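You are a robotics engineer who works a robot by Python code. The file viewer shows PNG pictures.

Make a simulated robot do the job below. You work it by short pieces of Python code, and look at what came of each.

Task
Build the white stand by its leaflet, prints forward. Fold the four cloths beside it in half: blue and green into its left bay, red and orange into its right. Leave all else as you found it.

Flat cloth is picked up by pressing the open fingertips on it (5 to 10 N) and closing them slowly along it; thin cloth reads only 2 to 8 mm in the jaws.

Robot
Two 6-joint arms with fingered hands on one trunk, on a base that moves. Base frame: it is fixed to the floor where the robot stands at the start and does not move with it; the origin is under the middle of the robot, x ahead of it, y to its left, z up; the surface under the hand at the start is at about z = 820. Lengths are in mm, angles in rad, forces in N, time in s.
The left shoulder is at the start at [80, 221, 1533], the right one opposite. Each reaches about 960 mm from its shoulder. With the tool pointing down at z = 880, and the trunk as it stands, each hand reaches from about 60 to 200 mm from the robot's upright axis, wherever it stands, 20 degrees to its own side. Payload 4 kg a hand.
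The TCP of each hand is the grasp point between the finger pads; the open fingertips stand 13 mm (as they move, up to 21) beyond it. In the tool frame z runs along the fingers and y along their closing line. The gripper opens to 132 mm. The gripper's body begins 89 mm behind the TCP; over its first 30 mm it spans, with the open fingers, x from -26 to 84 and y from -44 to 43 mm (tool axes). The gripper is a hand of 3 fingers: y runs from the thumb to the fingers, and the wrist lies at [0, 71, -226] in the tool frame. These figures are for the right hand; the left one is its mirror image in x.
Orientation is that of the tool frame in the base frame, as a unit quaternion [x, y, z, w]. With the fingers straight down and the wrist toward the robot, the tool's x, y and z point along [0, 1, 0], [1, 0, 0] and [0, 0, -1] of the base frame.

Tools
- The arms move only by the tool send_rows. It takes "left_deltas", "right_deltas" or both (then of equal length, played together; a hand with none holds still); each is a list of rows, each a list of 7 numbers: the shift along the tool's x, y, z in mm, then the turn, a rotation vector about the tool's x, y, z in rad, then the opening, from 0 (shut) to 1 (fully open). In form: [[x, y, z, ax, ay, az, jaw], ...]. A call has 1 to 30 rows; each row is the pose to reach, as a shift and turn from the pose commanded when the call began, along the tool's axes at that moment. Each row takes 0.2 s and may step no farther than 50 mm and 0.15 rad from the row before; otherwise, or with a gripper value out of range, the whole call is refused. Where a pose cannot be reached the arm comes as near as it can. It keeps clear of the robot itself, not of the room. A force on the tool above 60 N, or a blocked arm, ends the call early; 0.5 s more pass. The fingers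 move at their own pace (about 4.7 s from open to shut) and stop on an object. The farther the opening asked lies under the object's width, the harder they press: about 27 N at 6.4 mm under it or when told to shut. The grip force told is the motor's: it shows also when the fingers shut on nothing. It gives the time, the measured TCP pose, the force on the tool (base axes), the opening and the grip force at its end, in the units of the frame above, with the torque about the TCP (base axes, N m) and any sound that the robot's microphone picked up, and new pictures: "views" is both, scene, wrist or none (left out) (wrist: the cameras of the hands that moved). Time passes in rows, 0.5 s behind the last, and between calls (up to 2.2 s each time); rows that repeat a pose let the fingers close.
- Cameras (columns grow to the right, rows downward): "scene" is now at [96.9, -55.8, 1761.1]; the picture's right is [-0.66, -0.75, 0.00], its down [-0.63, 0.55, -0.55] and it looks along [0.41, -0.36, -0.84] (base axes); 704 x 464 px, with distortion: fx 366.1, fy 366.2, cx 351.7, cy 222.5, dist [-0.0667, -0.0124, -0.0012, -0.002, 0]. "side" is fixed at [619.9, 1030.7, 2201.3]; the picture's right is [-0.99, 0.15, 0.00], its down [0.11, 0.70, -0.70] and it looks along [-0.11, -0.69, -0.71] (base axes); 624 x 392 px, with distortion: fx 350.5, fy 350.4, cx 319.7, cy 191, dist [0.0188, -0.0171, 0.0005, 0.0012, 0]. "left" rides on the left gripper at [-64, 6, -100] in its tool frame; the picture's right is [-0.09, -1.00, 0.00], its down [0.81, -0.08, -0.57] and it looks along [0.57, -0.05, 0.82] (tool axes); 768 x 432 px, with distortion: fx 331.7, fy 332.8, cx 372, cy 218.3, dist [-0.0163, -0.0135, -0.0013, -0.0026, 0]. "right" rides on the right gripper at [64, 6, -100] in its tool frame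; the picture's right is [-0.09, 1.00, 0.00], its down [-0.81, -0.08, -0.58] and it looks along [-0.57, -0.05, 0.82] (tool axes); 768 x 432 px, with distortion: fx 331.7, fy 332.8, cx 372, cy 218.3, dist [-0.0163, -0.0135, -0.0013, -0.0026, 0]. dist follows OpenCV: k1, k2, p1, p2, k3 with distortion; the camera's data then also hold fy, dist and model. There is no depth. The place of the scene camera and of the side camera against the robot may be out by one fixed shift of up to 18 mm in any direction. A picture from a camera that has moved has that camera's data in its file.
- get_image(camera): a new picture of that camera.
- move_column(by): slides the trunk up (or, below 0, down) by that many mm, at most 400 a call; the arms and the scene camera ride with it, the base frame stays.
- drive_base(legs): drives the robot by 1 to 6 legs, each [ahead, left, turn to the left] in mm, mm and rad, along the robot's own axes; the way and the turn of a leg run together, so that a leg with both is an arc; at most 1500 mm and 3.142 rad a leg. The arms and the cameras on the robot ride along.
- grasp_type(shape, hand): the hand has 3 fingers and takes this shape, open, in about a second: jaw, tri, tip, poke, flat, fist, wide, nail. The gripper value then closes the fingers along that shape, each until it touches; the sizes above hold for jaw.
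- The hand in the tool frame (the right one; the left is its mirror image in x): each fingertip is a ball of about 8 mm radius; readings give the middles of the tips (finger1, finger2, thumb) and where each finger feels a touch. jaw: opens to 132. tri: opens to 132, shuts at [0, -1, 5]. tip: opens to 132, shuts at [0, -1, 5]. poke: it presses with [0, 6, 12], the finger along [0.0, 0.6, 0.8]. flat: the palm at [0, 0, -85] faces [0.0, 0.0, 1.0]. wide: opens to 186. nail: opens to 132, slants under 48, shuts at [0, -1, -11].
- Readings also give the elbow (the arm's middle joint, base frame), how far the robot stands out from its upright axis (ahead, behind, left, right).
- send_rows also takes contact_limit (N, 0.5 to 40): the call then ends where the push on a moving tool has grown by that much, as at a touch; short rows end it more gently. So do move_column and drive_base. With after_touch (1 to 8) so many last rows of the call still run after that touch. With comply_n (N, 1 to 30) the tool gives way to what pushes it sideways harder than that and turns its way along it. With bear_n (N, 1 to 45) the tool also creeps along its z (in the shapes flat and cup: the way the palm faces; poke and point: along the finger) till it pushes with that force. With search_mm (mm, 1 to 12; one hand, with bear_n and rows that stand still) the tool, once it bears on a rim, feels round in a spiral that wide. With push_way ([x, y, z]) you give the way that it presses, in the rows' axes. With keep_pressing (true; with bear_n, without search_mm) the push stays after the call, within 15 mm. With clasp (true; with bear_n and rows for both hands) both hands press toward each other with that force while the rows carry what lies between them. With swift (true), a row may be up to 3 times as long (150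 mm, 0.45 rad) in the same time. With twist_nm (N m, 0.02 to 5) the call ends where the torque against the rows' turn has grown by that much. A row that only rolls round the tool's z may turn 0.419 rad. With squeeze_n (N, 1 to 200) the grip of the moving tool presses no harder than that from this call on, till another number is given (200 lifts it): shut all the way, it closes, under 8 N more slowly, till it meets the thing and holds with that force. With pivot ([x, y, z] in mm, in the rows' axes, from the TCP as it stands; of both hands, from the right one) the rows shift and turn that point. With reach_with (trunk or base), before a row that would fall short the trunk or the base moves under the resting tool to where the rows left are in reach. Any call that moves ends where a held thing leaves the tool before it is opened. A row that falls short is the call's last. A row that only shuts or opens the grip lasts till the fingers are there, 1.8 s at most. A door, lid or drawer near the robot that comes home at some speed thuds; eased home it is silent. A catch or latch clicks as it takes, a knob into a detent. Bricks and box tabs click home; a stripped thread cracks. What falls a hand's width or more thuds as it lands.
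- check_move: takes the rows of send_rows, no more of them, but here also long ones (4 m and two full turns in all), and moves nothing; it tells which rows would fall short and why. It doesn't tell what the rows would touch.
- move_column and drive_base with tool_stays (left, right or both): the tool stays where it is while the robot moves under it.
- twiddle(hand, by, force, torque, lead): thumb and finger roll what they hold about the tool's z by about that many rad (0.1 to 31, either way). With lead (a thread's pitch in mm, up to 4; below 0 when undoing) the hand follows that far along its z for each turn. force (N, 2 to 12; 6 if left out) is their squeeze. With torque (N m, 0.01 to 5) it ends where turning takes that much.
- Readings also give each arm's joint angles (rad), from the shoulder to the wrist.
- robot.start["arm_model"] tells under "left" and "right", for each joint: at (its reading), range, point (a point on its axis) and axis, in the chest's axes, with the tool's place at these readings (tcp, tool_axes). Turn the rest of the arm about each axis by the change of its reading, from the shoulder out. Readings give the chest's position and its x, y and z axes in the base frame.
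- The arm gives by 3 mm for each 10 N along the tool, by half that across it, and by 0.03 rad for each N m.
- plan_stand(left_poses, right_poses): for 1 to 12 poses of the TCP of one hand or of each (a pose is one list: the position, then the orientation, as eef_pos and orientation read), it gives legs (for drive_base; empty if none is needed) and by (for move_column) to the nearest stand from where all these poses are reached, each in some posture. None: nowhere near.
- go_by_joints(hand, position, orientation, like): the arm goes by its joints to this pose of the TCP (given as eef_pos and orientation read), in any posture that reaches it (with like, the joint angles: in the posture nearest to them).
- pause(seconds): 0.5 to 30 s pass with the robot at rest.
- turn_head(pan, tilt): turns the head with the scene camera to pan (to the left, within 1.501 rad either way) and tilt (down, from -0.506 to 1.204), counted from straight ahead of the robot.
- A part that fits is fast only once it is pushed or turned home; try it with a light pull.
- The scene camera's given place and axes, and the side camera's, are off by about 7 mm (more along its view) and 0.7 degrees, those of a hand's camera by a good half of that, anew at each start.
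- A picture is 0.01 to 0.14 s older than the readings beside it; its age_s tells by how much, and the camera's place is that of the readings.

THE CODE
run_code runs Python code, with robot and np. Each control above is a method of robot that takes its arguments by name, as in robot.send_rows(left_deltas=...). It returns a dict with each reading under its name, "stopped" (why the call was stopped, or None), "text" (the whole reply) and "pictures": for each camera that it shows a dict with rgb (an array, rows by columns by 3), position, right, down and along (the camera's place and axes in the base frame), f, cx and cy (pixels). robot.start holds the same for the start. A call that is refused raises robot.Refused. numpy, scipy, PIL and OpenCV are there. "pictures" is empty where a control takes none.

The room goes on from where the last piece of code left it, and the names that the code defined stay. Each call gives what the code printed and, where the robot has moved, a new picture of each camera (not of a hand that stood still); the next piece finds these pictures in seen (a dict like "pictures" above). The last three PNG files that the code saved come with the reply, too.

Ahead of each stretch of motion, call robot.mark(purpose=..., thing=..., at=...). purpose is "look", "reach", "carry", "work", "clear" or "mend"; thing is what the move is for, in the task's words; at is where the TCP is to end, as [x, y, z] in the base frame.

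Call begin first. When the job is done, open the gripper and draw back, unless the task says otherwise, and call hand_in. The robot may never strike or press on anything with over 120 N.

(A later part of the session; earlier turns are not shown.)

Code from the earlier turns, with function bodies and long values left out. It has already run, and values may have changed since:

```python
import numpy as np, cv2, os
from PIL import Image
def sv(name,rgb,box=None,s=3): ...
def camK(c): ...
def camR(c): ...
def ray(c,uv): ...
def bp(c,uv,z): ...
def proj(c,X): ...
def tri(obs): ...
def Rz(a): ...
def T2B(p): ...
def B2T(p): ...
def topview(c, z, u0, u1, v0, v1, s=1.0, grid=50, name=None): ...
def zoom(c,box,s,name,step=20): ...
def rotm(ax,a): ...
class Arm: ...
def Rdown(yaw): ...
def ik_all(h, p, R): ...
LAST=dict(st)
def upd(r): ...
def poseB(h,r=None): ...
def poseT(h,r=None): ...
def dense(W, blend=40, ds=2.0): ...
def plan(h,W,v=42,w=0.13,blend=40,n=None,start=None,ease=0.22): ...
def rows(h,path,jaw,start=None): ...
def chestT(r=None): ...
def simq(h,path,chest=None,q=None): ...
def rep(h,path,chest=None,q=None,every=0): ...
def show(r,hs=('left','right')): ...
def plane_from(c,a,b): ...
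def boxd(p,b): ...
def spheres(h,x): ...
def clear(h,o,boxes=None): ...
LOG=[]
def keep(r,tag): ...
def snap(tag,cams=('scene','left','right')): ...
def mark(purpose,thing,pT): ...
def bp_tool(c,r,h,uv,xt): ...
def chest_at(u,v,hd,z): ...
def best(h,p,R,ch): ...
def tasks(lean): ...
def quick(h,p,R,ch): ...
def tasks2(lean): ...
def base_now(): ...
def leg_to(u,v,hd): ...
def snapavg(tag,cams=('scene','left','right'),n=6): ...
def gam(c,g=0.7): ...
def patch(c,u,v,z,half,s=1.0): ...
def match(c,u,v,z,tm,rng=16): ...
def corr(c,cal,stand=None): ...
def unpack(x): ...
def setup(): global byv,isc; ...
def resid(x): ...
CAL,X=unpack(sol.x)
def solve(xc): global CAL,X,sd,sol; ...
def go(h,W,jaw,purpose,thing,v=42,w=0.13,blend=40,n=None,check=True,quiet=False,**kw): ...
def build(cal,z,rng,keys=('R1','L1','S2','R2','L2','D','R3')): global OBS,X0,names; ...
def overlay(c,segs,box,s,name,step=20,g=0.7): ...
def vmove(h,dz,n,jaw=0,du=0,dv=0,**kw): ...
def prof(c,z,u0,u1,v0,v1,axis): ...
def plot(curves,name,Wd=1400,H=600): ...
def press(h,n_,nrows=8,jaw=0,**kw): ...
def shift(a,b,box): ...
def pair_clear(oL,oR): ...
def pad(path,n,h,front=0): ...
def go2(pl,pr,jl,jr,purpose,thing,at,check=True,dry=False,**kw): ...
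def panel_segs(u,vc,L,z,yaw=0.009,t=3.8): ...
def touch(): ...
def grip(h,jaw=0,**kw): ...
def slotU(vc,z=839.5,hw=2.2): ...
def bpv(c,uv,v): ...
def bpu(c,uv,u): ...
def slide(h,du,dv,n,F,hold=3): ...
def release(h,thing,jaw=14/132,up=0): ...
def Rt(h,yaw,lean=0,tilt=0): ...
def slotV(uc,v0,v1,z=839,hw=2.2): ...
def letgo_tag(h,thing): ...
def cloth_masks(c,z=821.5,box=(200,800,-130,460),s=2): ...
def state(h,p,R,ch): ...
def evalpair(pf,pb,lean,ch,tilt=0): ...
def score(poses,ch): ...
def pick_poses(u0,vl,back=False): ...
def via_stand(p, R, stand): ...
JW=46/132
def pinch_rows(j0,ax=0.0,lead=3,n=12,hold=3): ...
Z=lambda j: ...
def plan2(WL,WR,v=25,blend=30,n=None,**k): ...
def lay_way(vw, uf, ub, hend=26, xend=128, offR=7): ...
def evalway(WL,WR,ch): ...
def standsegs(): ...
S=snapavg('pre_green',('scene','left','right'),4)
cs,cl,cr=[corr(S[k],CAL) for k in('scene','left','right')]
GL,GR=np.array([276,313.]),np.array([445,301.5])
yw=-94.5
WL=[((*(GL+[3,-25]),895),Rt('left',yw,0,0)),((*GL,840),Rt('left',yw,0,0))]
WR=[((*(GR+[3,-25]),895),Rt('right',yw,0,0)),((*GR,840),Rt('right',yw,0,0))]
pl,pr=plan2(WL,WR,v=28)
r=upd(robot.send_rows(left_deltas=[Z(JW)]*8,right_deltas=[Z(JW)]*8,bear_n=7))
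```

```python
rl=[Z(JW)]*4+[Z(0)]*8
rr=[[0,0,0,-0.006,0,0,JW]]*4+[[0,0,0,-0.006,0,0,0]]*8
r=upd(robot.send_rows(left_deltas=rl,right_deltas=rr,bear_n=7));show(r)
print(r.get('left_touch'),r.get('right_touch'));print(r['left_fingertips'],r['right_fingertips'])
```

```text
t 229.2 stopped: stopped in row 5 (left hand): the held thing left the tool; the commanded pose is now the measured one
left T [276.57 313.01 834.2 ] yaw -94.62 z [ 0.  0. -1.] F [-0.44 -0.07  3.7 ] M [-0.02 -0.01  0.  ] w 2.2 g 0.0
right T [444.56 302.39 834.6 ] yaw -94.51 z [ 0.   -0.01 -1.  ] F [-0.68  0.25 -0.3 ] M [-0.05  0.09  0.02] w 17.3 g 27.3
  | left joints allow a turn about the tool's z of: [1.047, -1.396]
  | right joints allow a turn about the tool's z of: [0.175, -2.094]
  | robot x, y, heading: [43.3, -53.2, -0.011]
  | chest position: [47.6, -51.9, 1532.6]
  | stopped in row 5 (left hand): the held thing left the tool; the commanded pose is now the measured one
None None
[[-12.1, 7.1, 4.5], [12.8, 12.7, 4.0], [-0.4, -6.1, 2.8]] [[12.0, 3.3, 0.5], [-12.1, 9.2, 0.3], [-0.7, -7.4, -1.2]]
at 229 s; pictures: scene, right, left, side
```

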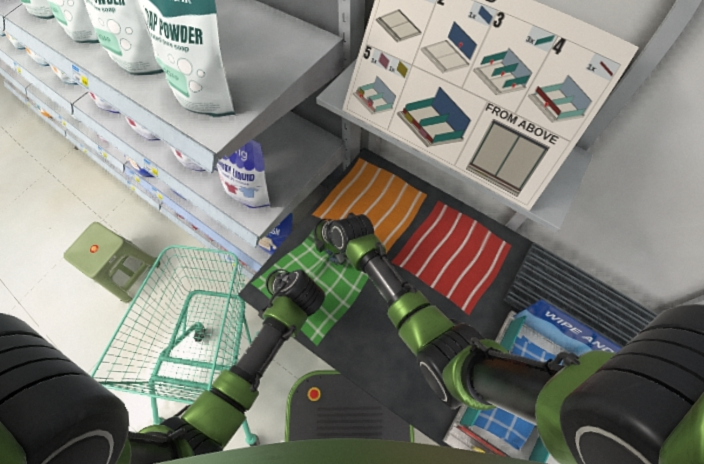

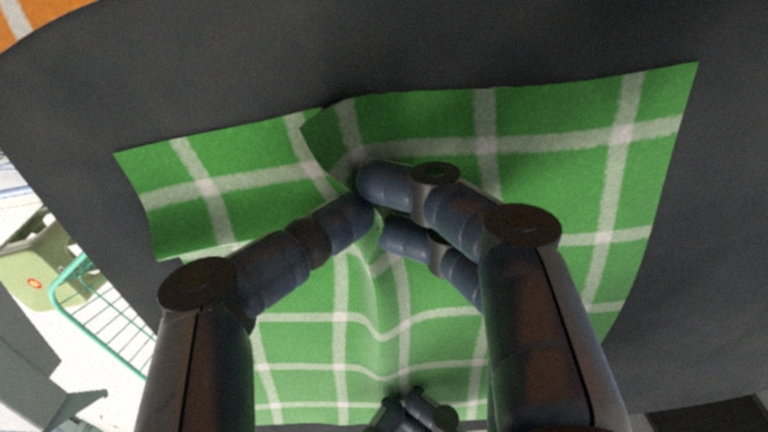

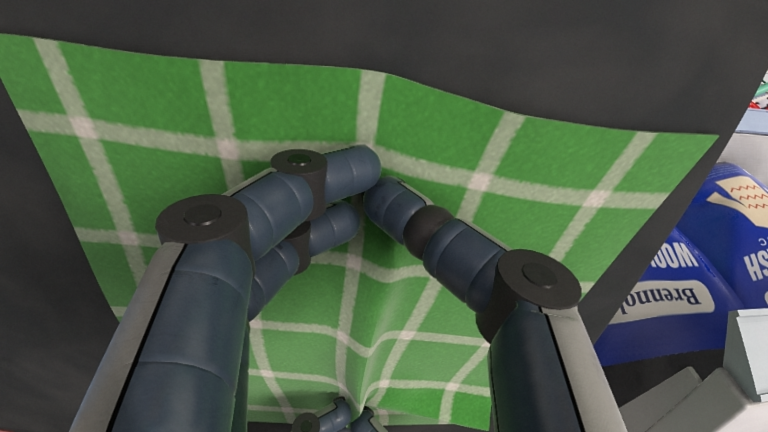

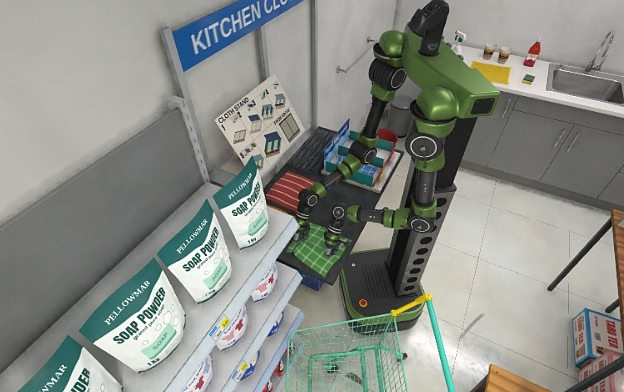

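```python
S=snapavg('green_pinch1',('left','right','scene'),4)
cs,cl,cr=[corr(S[k],CAL) for k in('scene','left','right')]
zoom(gam(cl,0.7),(230,50,530,432),3,'z1.png',0);zoom(gam(cr,0.6),(230,70,530,432),3,'z2.png',0)
Image.fromarray(np.hstack([topview(gam(c,0.7) if False else c,821.5,200,540,150,470,1.5,50) for c in(cs,cl,cr)])).save('tv.png')
print(r['text'])
```

```text
clock: 229.2
left_eef_pos: [407.7, 90.8, 834.2]
left_orientation: [0.938, -0.347, 0.001, -0.001]
left_ft_force: [-0.4, 0.2, 3.7]
left_mean force: [-1.58, -0.45, 6.28]
left_ft_torque: [-0.02, 0.0, 0.0]
left_gripper_width: 2.2
left_grip_force: 0.0
left_shape: jaw
left_fingertips: [[-12.1, 7.1, 4.5], [12.8, 12.7, 4.0], [-0.4, -6.1, 2.8]]
left_joint angles: [-0.499, -0.271, 0.0, 1.655, -0.717, -1.3, -1.595]
left_elbow: [73.0, 198.0, 1161.0]
right_eef_pos: [537.4, -16.5, 834.6]
right_orientation: [0.938, -0.346, 0.0, 0.003]
right_ft_force: [-0.4, 0.6, -0.3]
right_mean force: [-0.55, -0.32, 6.98]
right_ft_torque: [0.01, 0.1, 0.02]
right_gripper_width: 17.3
right_grip_force: 27.3
right_shape: jaw
right_fingertips: [[12.0, 3.3, 0.5], [-12.1, 9.2, 0.3], [-0.7, -7.4, -1.2]]
right_joint angles: [-0.522, 0.152, 0.0, 1.216, 0.337, -0.733, 2.606]
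right_elbow: [204.0, -229.0, 1168.0]
left joints allow a turn about the tool's z of: [1.047, -1.396]
right joints allow a turn about the tool's z of: [0.175, -2.094]
trunk travel left (down, up): [-785.0, 55.0]
robot x, y, heading: [43.3, -53.2, -0.011]
stands out: [560.0, 290.0, 320.0, 320.0]
chest position: [47.6, -51.9, 1532.6]
chest axes: [[0.9999, -0.0138, -0.0015], [0.0138, 0.9999, -0.0005], [0.0015, 0.0005, 1.0]]
head pan, tilt: [0.0, 1.1]
stopped in row 5 (left hand): the held thing left the tool; the commanded pose is now the measured one
at 230 s; pictures: z1.png, z2.png, tv.png
```

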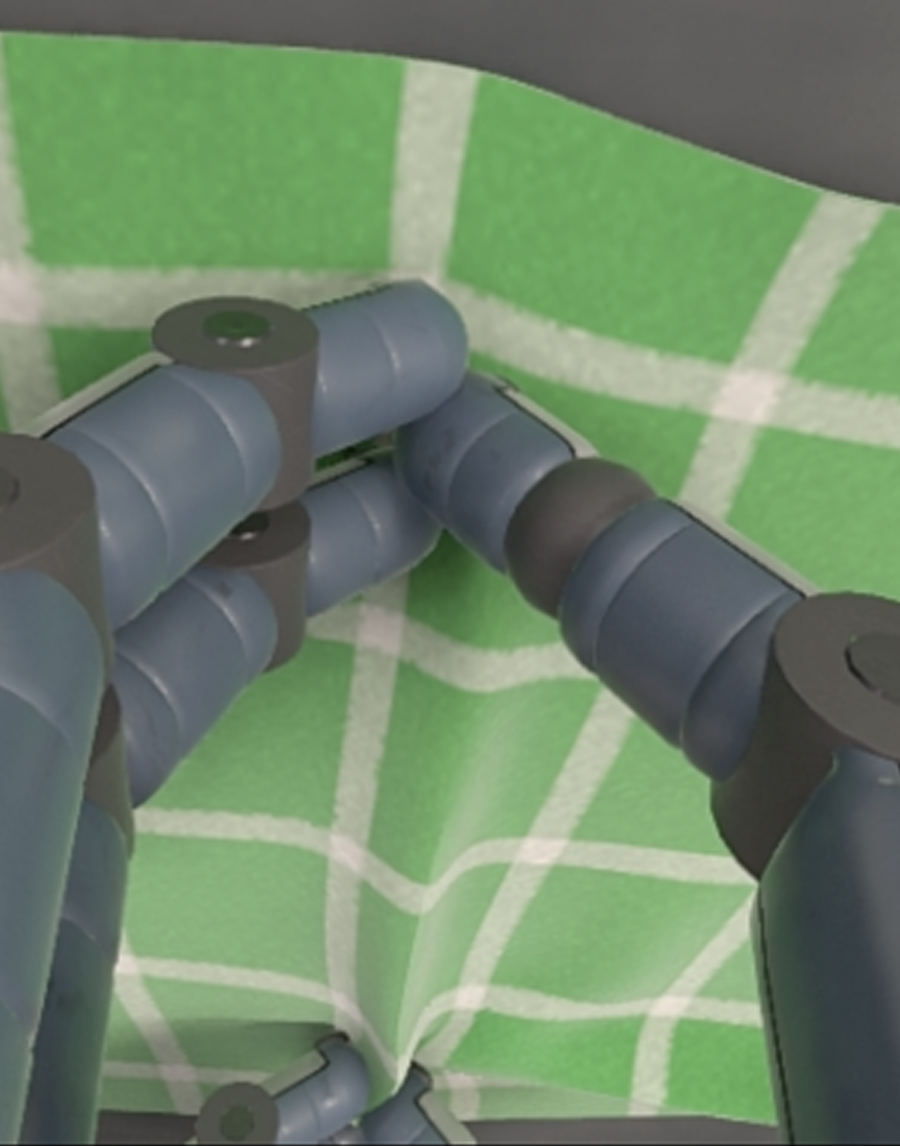

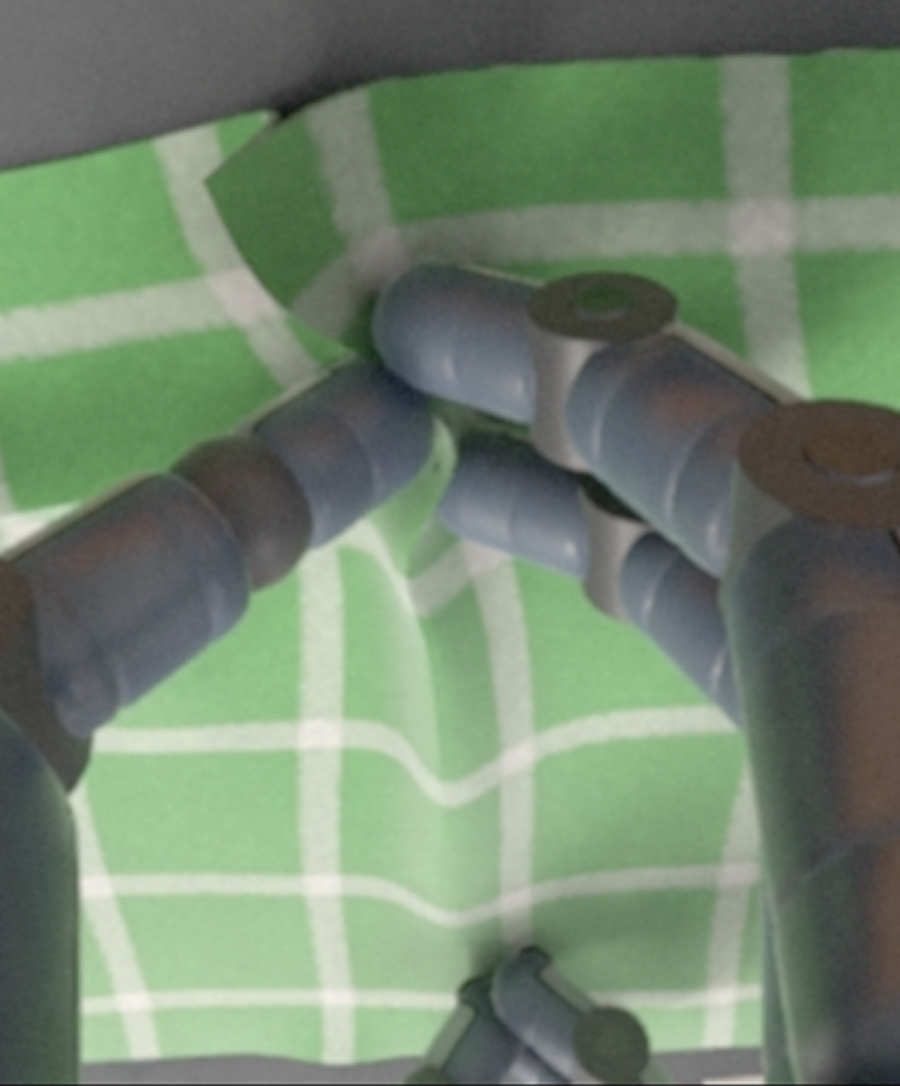

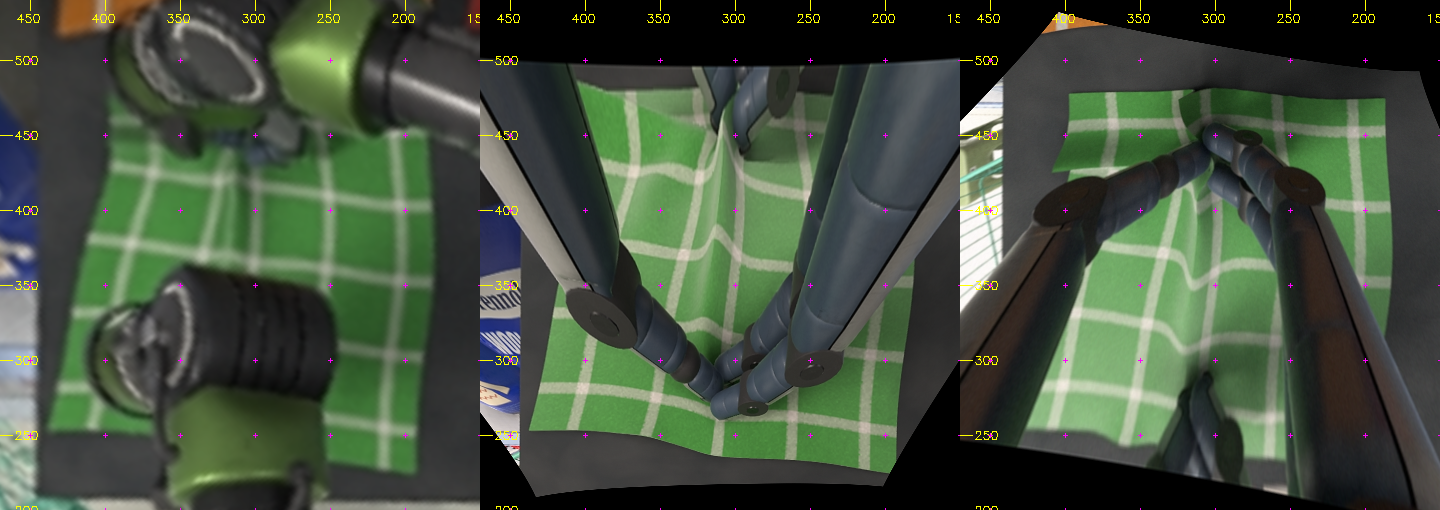

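```python
mark('mend','green cloth',(276,311,841))
rl=[[0,0,-3,0,0,0,0.03],[0,0,-7,0,0,0,JW],[0,0,-7,0,0,0,JW]]
rr=[[0,0,-2,0.003,0,0,0.2],[0,0,-6.5,0.006,0,0,JW],[0,0,-6.5,0.006,0,0,JW]]
r=upd(robot.send_rows(left_deltas=rl,right_deltas=rr));show(r)
S=snapavg('green_open',('left','right','scene'),4)
cs,cl,cr=[corr(S[k],CAL) for k in('scene','left','right')]
Image.fromarray(np.hstack([topview(c,821.5,200,540,150,470,2.2,50) for c in(cl,cr)])).save('tv.png')
```

```text
t 231.2 stopped: None
left T [275.72 312.64 840.1 ] yaw -94.62 z [ 0.  0. -1.] F [-0.02 -0.14 -0.1 ] M [ 0.02  0.02 -0.01] w 46.4 g 0.1
right T [445.07 302.02 841.1 ] yaw -94.41 z [ 0.01  0.   -1.  ] F [ 0.88  0.15 -0.3 ] M [-0.04  0.16  0.02] w 47.0 g 0.0
  | left joints allow a turn about the tool's z of: [1.047, -1.222]
  | right joints allow a turn about the tool's z of: [0.175, -2.443]
  | robot x, y, heading: [43.3, -53.2, -0.011]
  | chest position: [47.6, -52.1, 1532.6]
at 231 s; pictures: scene, right, left, side, tv.png
```

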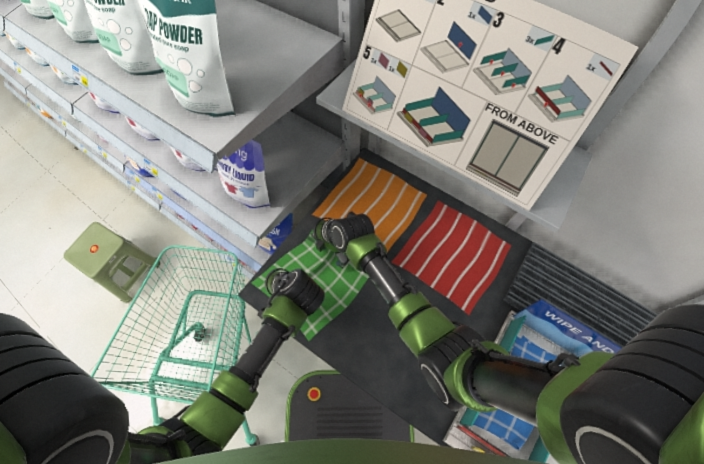

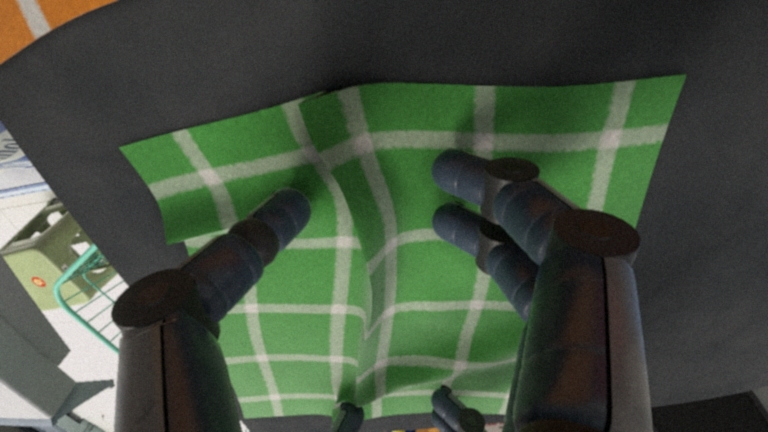

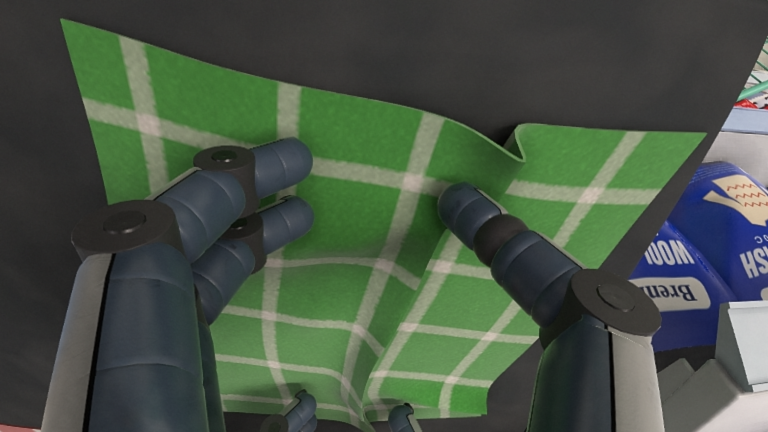

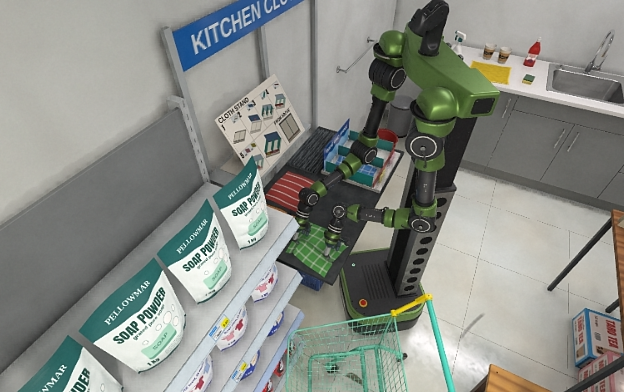

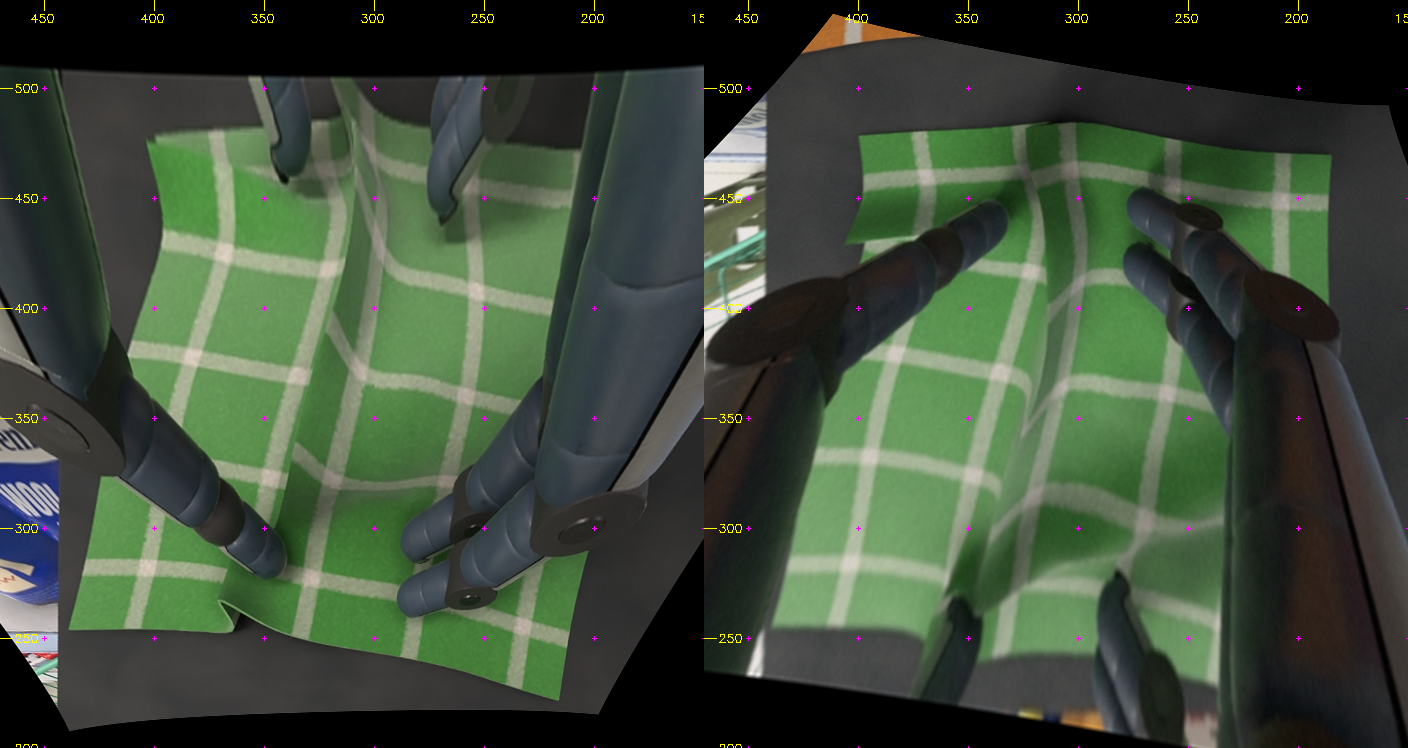

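```python
zoom(gam(cl,0.7),(340,90,600,330),4,'z1.png',0);zoom(gam(cr,0.6),(230,70,530,432),3,'z2.png',0);zoom(gam(cs,0.8),(235,205,395,355),6,'z3.png',0);
```

```text
at 231 s; pictures: z1.png, z2.png, z3.png
```

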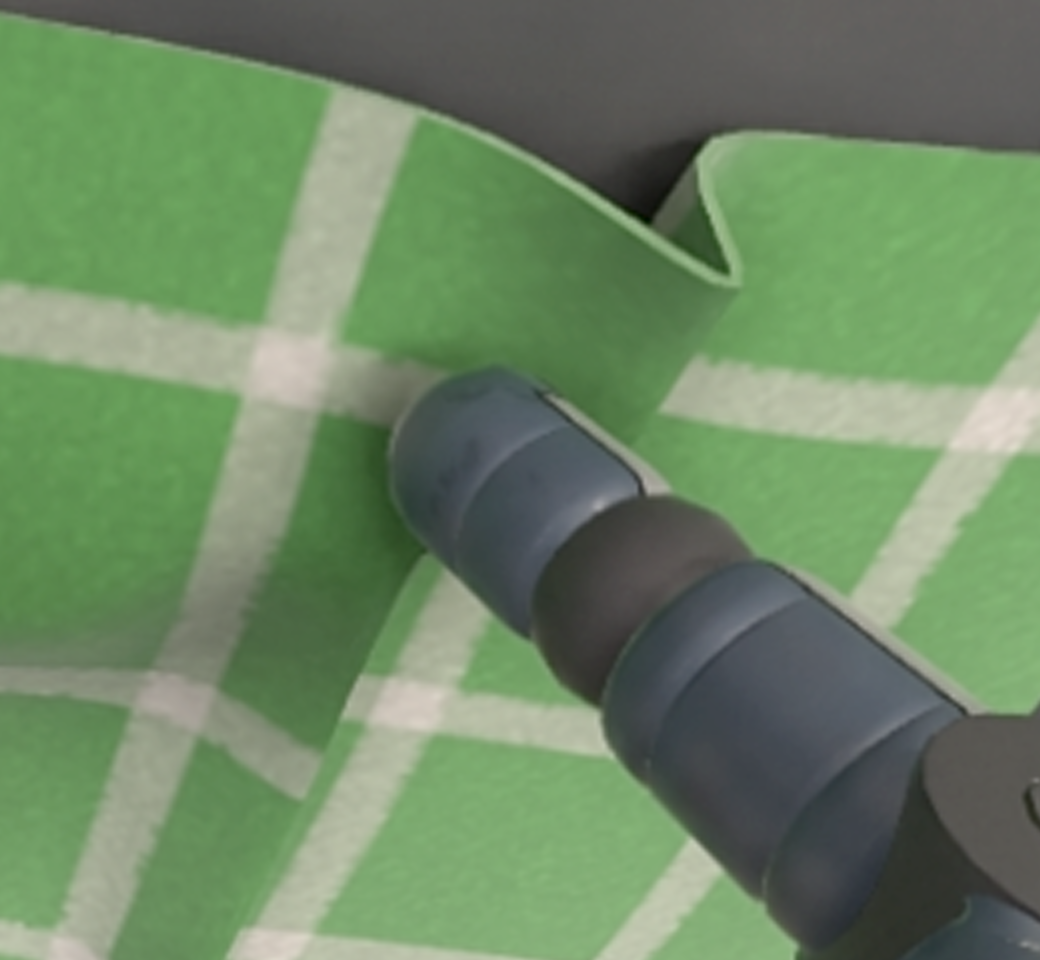

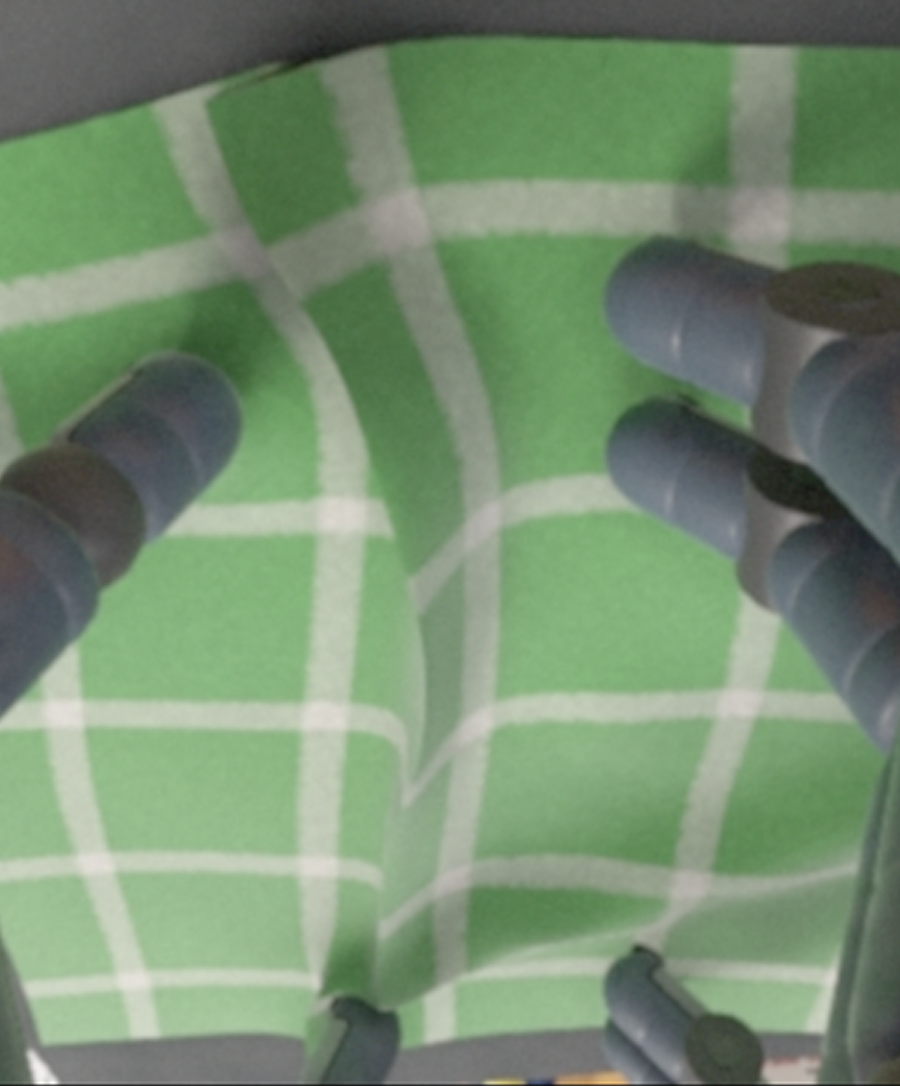

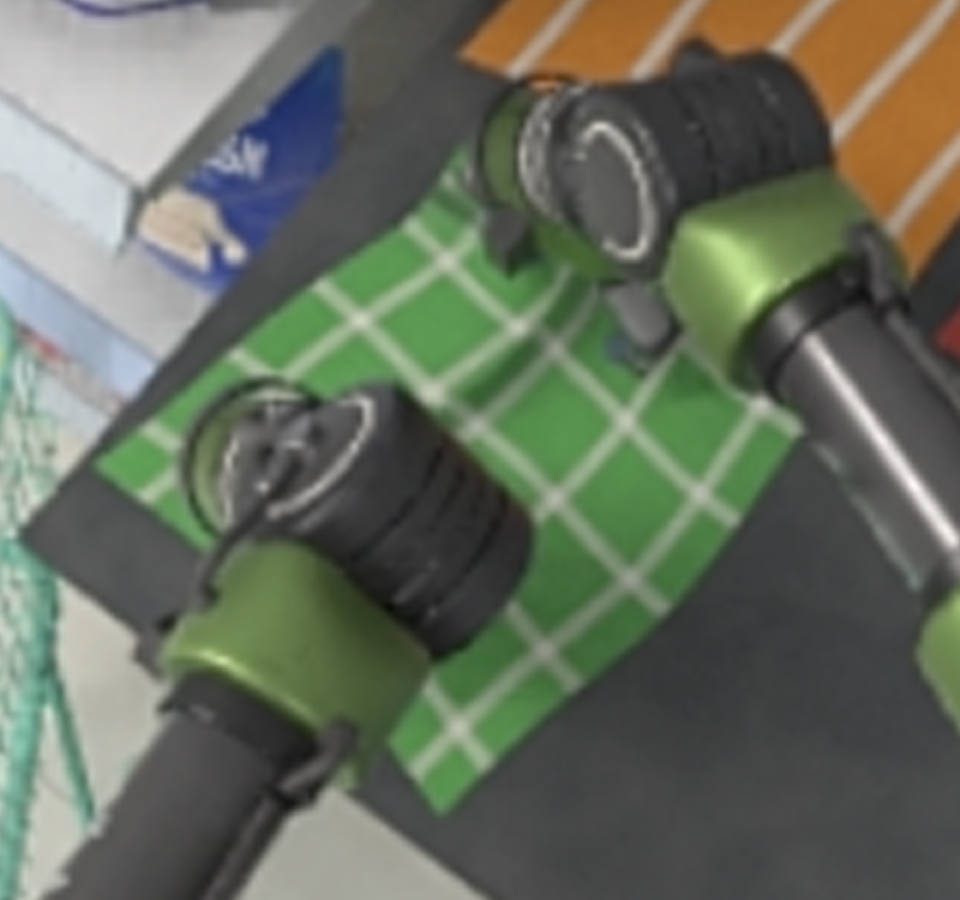

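```python
seenw=set()
for L in LOG:
    q=L['r']
    for h in('left','right'):
        w=q.get(h+'_gripper_width');f=q.get(h+'_fingertips')
        if w is not None and (h,round(w/3)) not in seenw and q.get(h+'_shape')=='jaw':
            seenw.add((h,round(w/3)));print(L['tag'],h,w,f,q.get(h+'_grip_force'))
a=topview(cl,821.5,220,380,200,450,4,10);Image.fromarray(a).save('tv1.png')
a=topview(cr,821.5,360,500,170,420,4,10);Image.fromarray(a).save('tv2.png')
```

```text
start left 132.0 [[-12.0, 73.9, 4.6], [11.2, 74.5, 5.5], [0.3, -74.3, 4.1]] 0.1
start right 132.0 [[11.8, 74.5, 4.8], [-11.3, 74.3, 4.2], [0.5, -74.9, 4.1]] 0.1
ready left 39.2 [[-11.6, 28.4, 5.5], [12.7, 28.3, 5.5], [0.6, -28.3, 4.1]] 0.0
ready right 39.4 [[11.8, 27.8, 5.0], [-11.6, 27.5, 4.9], [-0.3, -27.9, 3.1]] 0.0
overslot right 14.3 [[12.0, 15.9, 4.9], [-12.3, 15.8, 4.8], [0.2, -15.2, 3.6]] 0.2
hdrgrip right 0.0 [[12.1, 7.7, 5.0], [-11.7, 6.9, 4.8], [0.0, -8.3, 3.7]] 26.6
hdr pressed2 right 2.4 [[11.1, 8.6, 4.6], [-12.5, 8.0, 5.9], [0.0, -6.3, 1.6]] 27.3
over t3 left 13.2 [[-11.9, 14.0, 4.6], [11.6, 14.0, 4.6], [0.3, -15.8, 3.9]] 0.0
over t3 right 13.0 [[12.4, 14.6, 5.3], [-11.5, 15.5, 6.0], [0.1, -15.7, 3.8]] 0.1
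left slot hover left 1.6 [[-11.9, 7.4, 4.4], [12.0, 7.3, 5.6], [0.8, -8.7, 2.9]] 26.7
left in left 1.4 [[-11.9, 7.4, 4.4], [12.0, 7.3, 5.6], [0.8, -8.7, 2.9]] 26.3
over t2 left 15.1 [[-12.0, 14.6, 5.1], [11.7, 14.8, 5.4], [-0.3, -15.3, 3.4]] 0.1
blue ready left 46.4 [[-12.0, 31.0, 4.8], [12.1, 30.8, 6.2], [0.6, -32.0, 4.3]] 0.0
blue hang left 8.9 [[-12.2, 8.1, 2.3], [12.1, 5.7, 1.1], [-0.5, -3.0, -1.2]] 27.3
blue hang right 8.1 [[12.5, 14.8, 3.1], [-11.7, 16.6, 2.3], [0.0, 3.9, -0.7]] 27.1
midlay_blue right 7.3 [[11.8, 14.7, 4.7], [-11.7, 16.6, 2.3], [0.0, 3.9, -0.7]] 27.1
laid_blue left 23.2 [[-11.9, 18.2, 5.2], [11.8, 19.6, 4.9], [0.0, -19.6, 3.8]] 0.0
laid_blue right 20.8 [[12.1, 18.6, 4.9], [-11.5, 18.6, 4.8], [-0.1, -19.8, 4.2]] 0.1
green_pinch1 right 17.3 [[12.0, 3.3, 0.5], [-12.1, 9.2, 0.3], [-0.7, -7.4, -1.2]] 27.3
green_open right 47.0 [[11.9, 30.7, 4.9], [-11.9, 30.9, 5.7], [0.4, -33.2, 4.6]] 0.0
at 231 s; pictures: tv1.png, tv2.png
```

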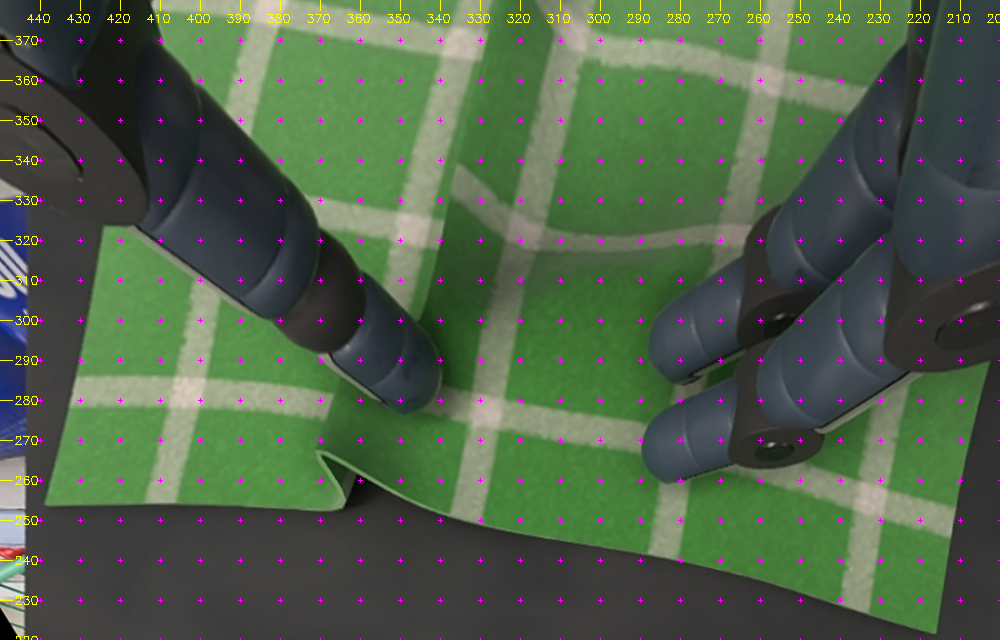

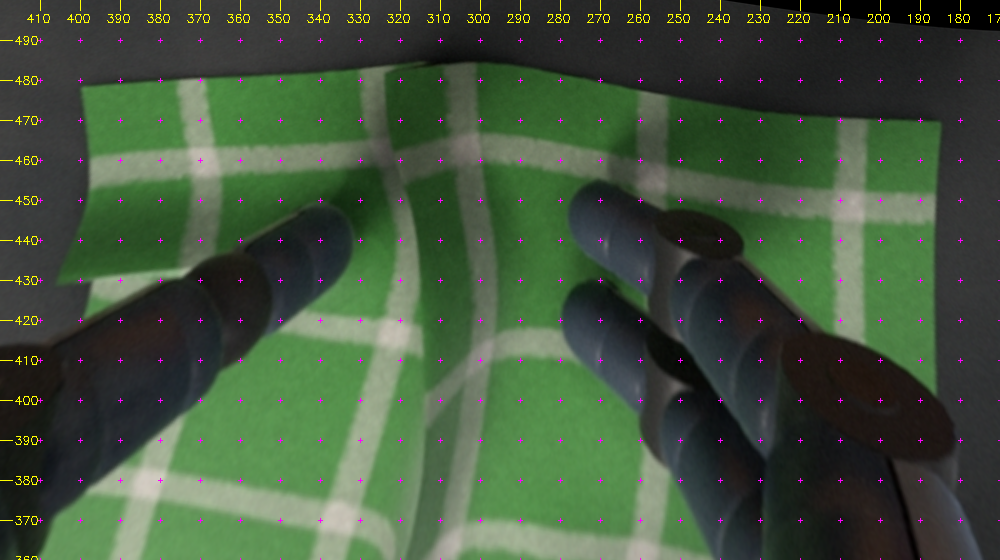

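```python
GL,GR=np.array([287,318.]),np.array([439,290.8]);jl,jr=65/132,54/132
pL,pR=poseT('left')[0],poseT('right')[0]
WL=[(pL+[1,-1,24],Rt('left',-95.5,0,0)),((*GL,864),Rt('left',-98.5,0,0)),((*GL,839),Rt('left',-98.5,0,0))]
WR=[(pR+[0,0,14],Rt('right',-95,0,0)),((*GR,855),Rt('right',-96.5,0,-0.15)),((*GR,839),Rt('right',-96.5,0,-0.15))]
pl,pr=plan2(WL,WR,v=8,blend=8)
print(np.array([p[0] for p in pl]).round(1))
```

```text
[[275.8 312.6 841.9]
 [276.  312.3 847.3]
 [276.3 312.  855.2]
 [277.3 312.1 862.9]
 [282.1 315.  864. ]
 [286.7 317.8 862. ]
 [287.  318.  854.1]
 [287.  318.  846.2]
 [287.  318.  840.8]
 [287.  318.  839. ]]
at 231 s; pictures: none, as the robot has not moved
```

```python
JL=[JW]*3+[jl]*7;JR=[jr]*10
r=go2(pl,pr,JL,JR,'mend','green cloth',(*GL,839))
S=snapavg('green_ready2',('left','right'),3)
cl,cr=[corr(S[k],CAL) for k in('left','right')]
a=topview(cl,821.5,220,380,200,450,4,10);Image.fromarray(a).save('tv1.png')
a=topview(cr,821.5,360,500,170,420,4,10);Image.fromarray(a).save('tv2.png')
for h in('left','right'):
    p,R=poseT(h);print(h,[(p+R@np.array(t)).round(1) for t in LAST[h+'_fingertips']])
```

```text
left 10 rows; err 0.0000 min margins [1.37 0.87 0.82 2.15 0.66 1.28] max dq 0.03033725439123547 end q [-0.48 -0.25  1.65 -0.71 -1.26 -1.68]
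right 10 rows; err 0.0001 min margins [1.34 1.25 1.21 2.53 1.22 0.32] max dq 0.02465906489793812 end q [-0.52  0.11  1.28  0.3  -0.74  2.67]
left clearance {'goods': (135, 6, 18)}
right clearance {'leafshelf': (131, 3, 12), 'goods': (135, 0, 18)}
between arms 47
t 233.6 stopped: None
left T [286.78 317.83 838.8 ] yaw -98.58 z [-0. -0. -1.] F [-0.46  0.29  0.2 ] M [-0.05 -0.09  0.01] w 64.3 g 0.1
right T [438.8  290.91 839.7 ] yaw -96.32 z [-0.  0. -1.] F [ 0.8   0.09 -0.2 ] M [-0.01  0.14  0.02] w 53.7 g 0.0
  | left joints allow a turn about the tool's z of: [0.873, -1.396]
  | right joints allow a turn about the tool's z of: [0.175, -4.538]
  | robot x, y, heading: [43.3, -53.2, -0.011]
  | chest position: [47.6, -52.2, 1532.6]
left [array([268.9, 279.7, 834.4]), array([292.7, 276.4, 833.6]), array([293. , 357.7, 834.5])]
right [array([446.8, 256.6, 835.3]), array([423.3, 257.7, 834.9]), array([442.3, 327.1, 835.9])]
at 234 s; pictures: scene, right, left, side, tv1.png, tv2.png
```

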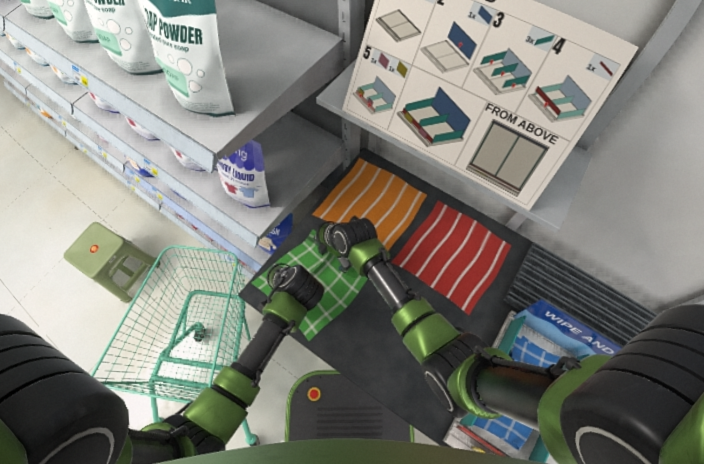

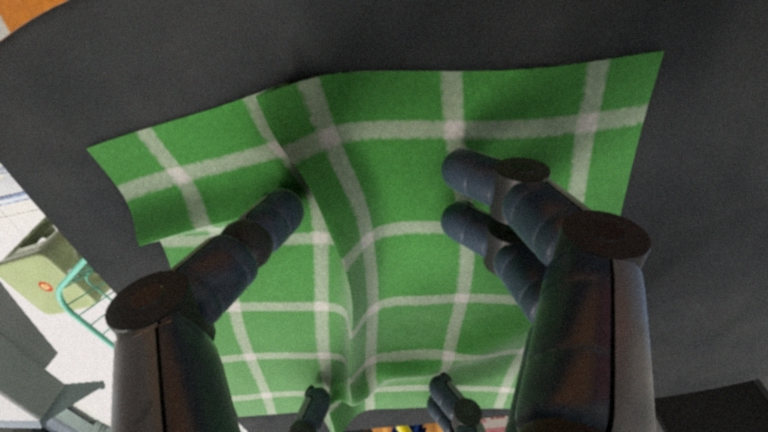

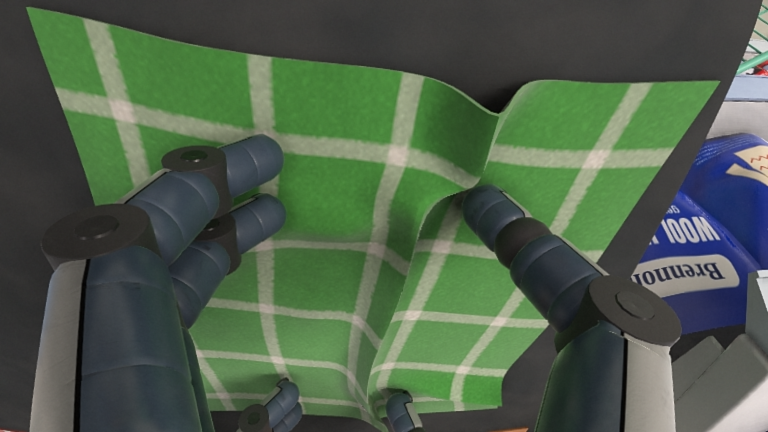

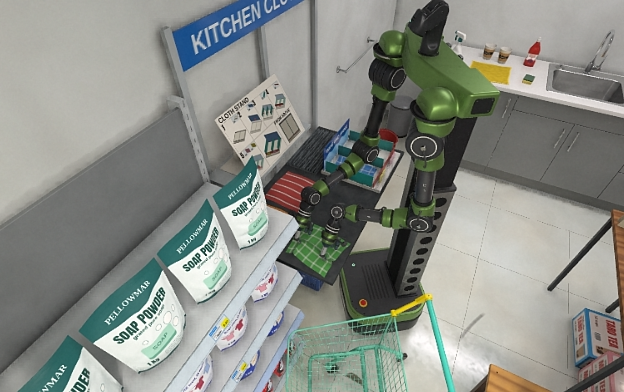

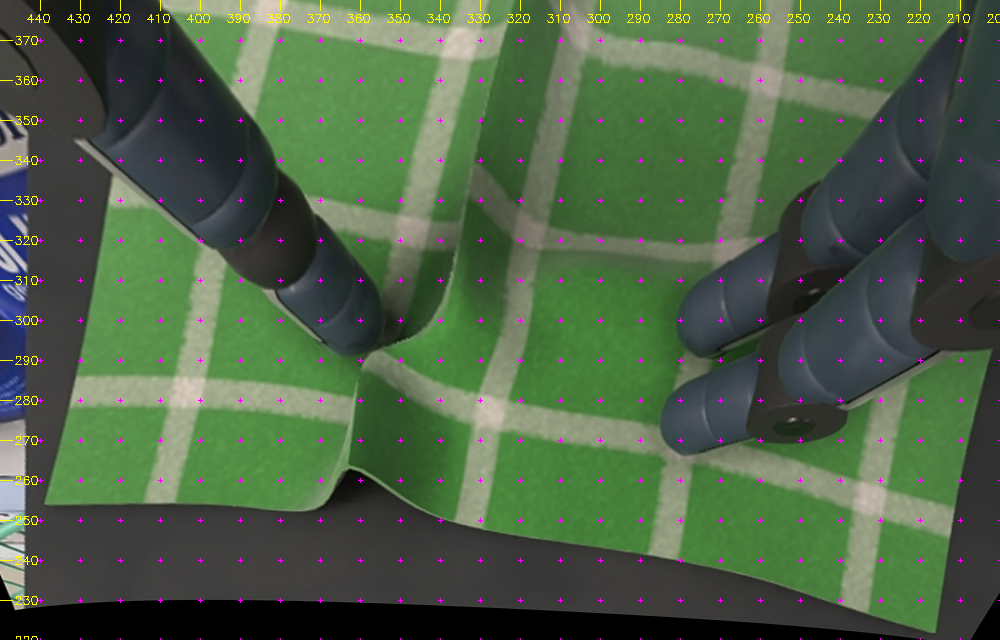

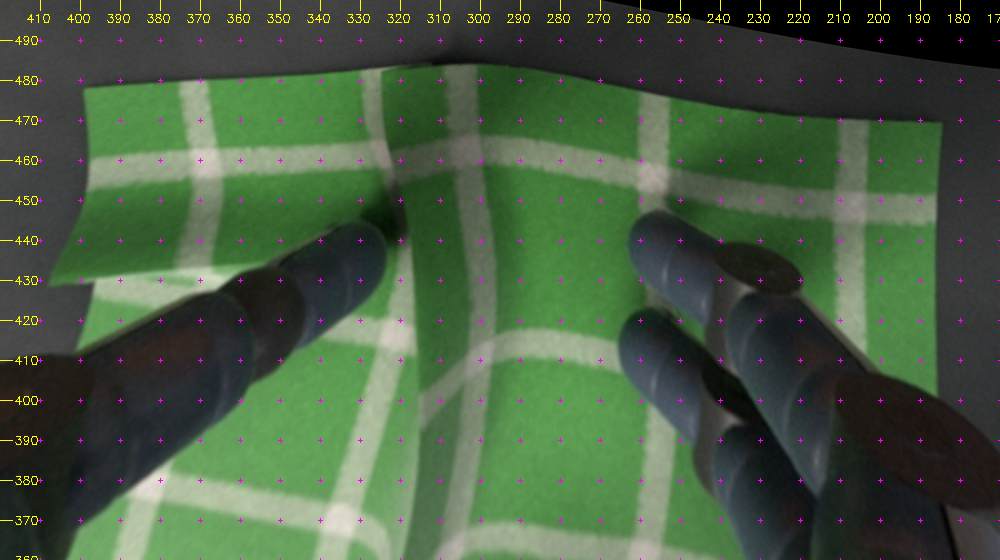

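```python
mark('work','green cloth',(*GL,834.8))
ws=np.linspace(0,1,10)[1:]
rl=[Z(jl)]*8+[Z((65+(26-65)*t)/132) for t in ws]
rr=[Z(jr)]*8+[Z((54+(24-54)*t)/132) for t in ws]
r=upd(robot.send_rows(left_deltas=rl,right_deltas=rr,bear_n=7));show(r)
print(r['left_fingertips'],r['right_fingertips'],r.get('left_mean force'),r.get('right_mean force'))
```

```text
t 242.2 stopped: None
left T [288.04 317.63 834.7 ] yaw -98.58 z [ 0.  0. -1.] F [-0.18  1.1  11.8 ] M [-0.01  0.   -0.01] w 28.4 g 6.3
right T [439.27 291.13 835.  ] yaw -96.32 z [-0.    0.01 -1.  ] F [ 0.36 -1.35  9.4 ] M [0.01 0.16 0.02] w 25.4 g 10.6
  | left joints allow a turn about the tool's z of: [0.873, -1.396]
  | right joints allow a turn about the tool's z of: [0.175, -2.443]
  | robot x, y, heading: [43.3, -53.2, -0.011]
  | chest position: [45.1, -52.6, 1532.7]
[[-11.5, 21.7, 5.1], [12.7, 21.1, 5.1], [1.0, -23.1, 4.4]] [[11.5, 20.1, 4.4], [-12.2, 20.3, 5.0], [-0.9, -19.9, 2.7]] [-0.44, 0.55, 6.83] [-0.25, -1.69, 6.8]
at 242 s; pictures: scene, right, left, side
```

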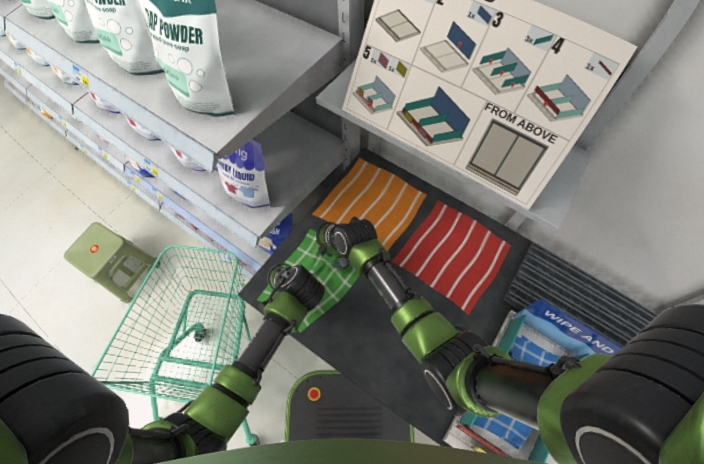

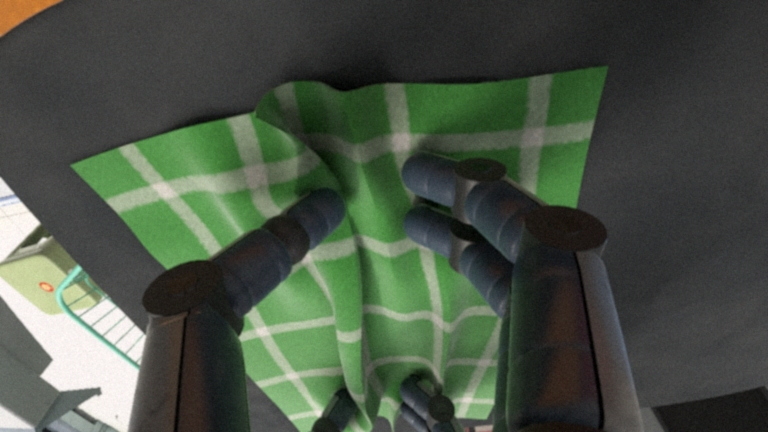

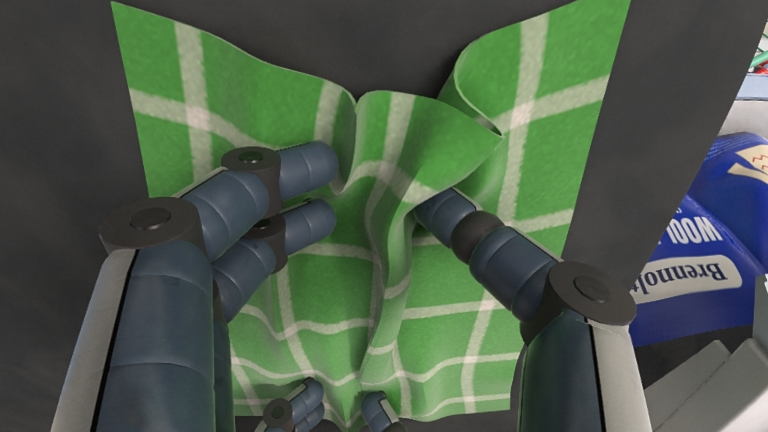

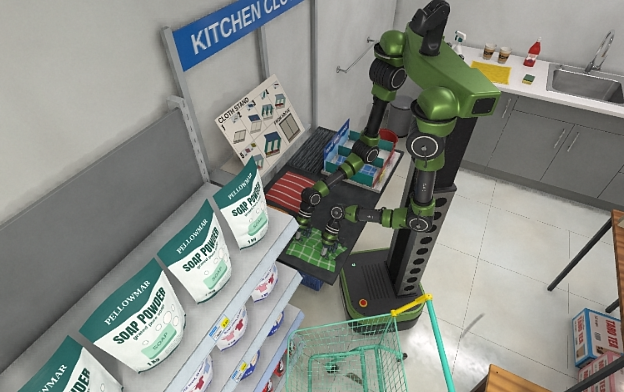

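```python
mark('mend','green cloth',(*GL,834.8))
ws=np.linspace(0,1,8)[1:]
rl=[Z((27+(90-27)*t)/132) for t in ws]
rr=[Z((25+(90-25)*t)/132) for t in ws]
r=upd(robot.send_rows(left_deltas=rl,right_deltas=rr,bear_n=7));show(r)
print(r['left_fingertips'],r['right_fingertips'],r.get('left_mean force'),r.get('right_mean force'))
```

```text
t 245.6 stopped: None
left T [287.55 317.28 834.8 ] yaw -98.58 z [ 0.   -0.01 -1.  ] F [0.48 1.21 9.4 ] M [-0.56 -0.03  0.03] w 93.2 g 6.5
right T [438.51 289.1  834.9 ] yaw -96.47 z [-0.   -0.01 -1.  ] F [ 0.11 -8.32 14.  ] M [-0.8   0.18  0.05] w 72.6 g 19.7
  | left joints allow a turn about the tool's z of: [0.873, -1.396]
  | right joints allow a turn about the tool's z of: [0.175, -2.443]
  | robot x, y, heading: [43.2, -53.3, -0.011]
  | chest position: [45.0, -52.7, 1533.0]
[[-11.6, 63.1, 4.0], [12.1, 51.1, 4.6], [-0.7, -55.2, 3.6]] [[12.4, 50.8, 5.3], [-11.5, 51.0, 6.3], [0.6, -37.0, 3.9]] [1.26, 1.27, 7.9] [-0.36, -0.72, 7.29]
at 246 s; pictures: scene, right, left, side
```

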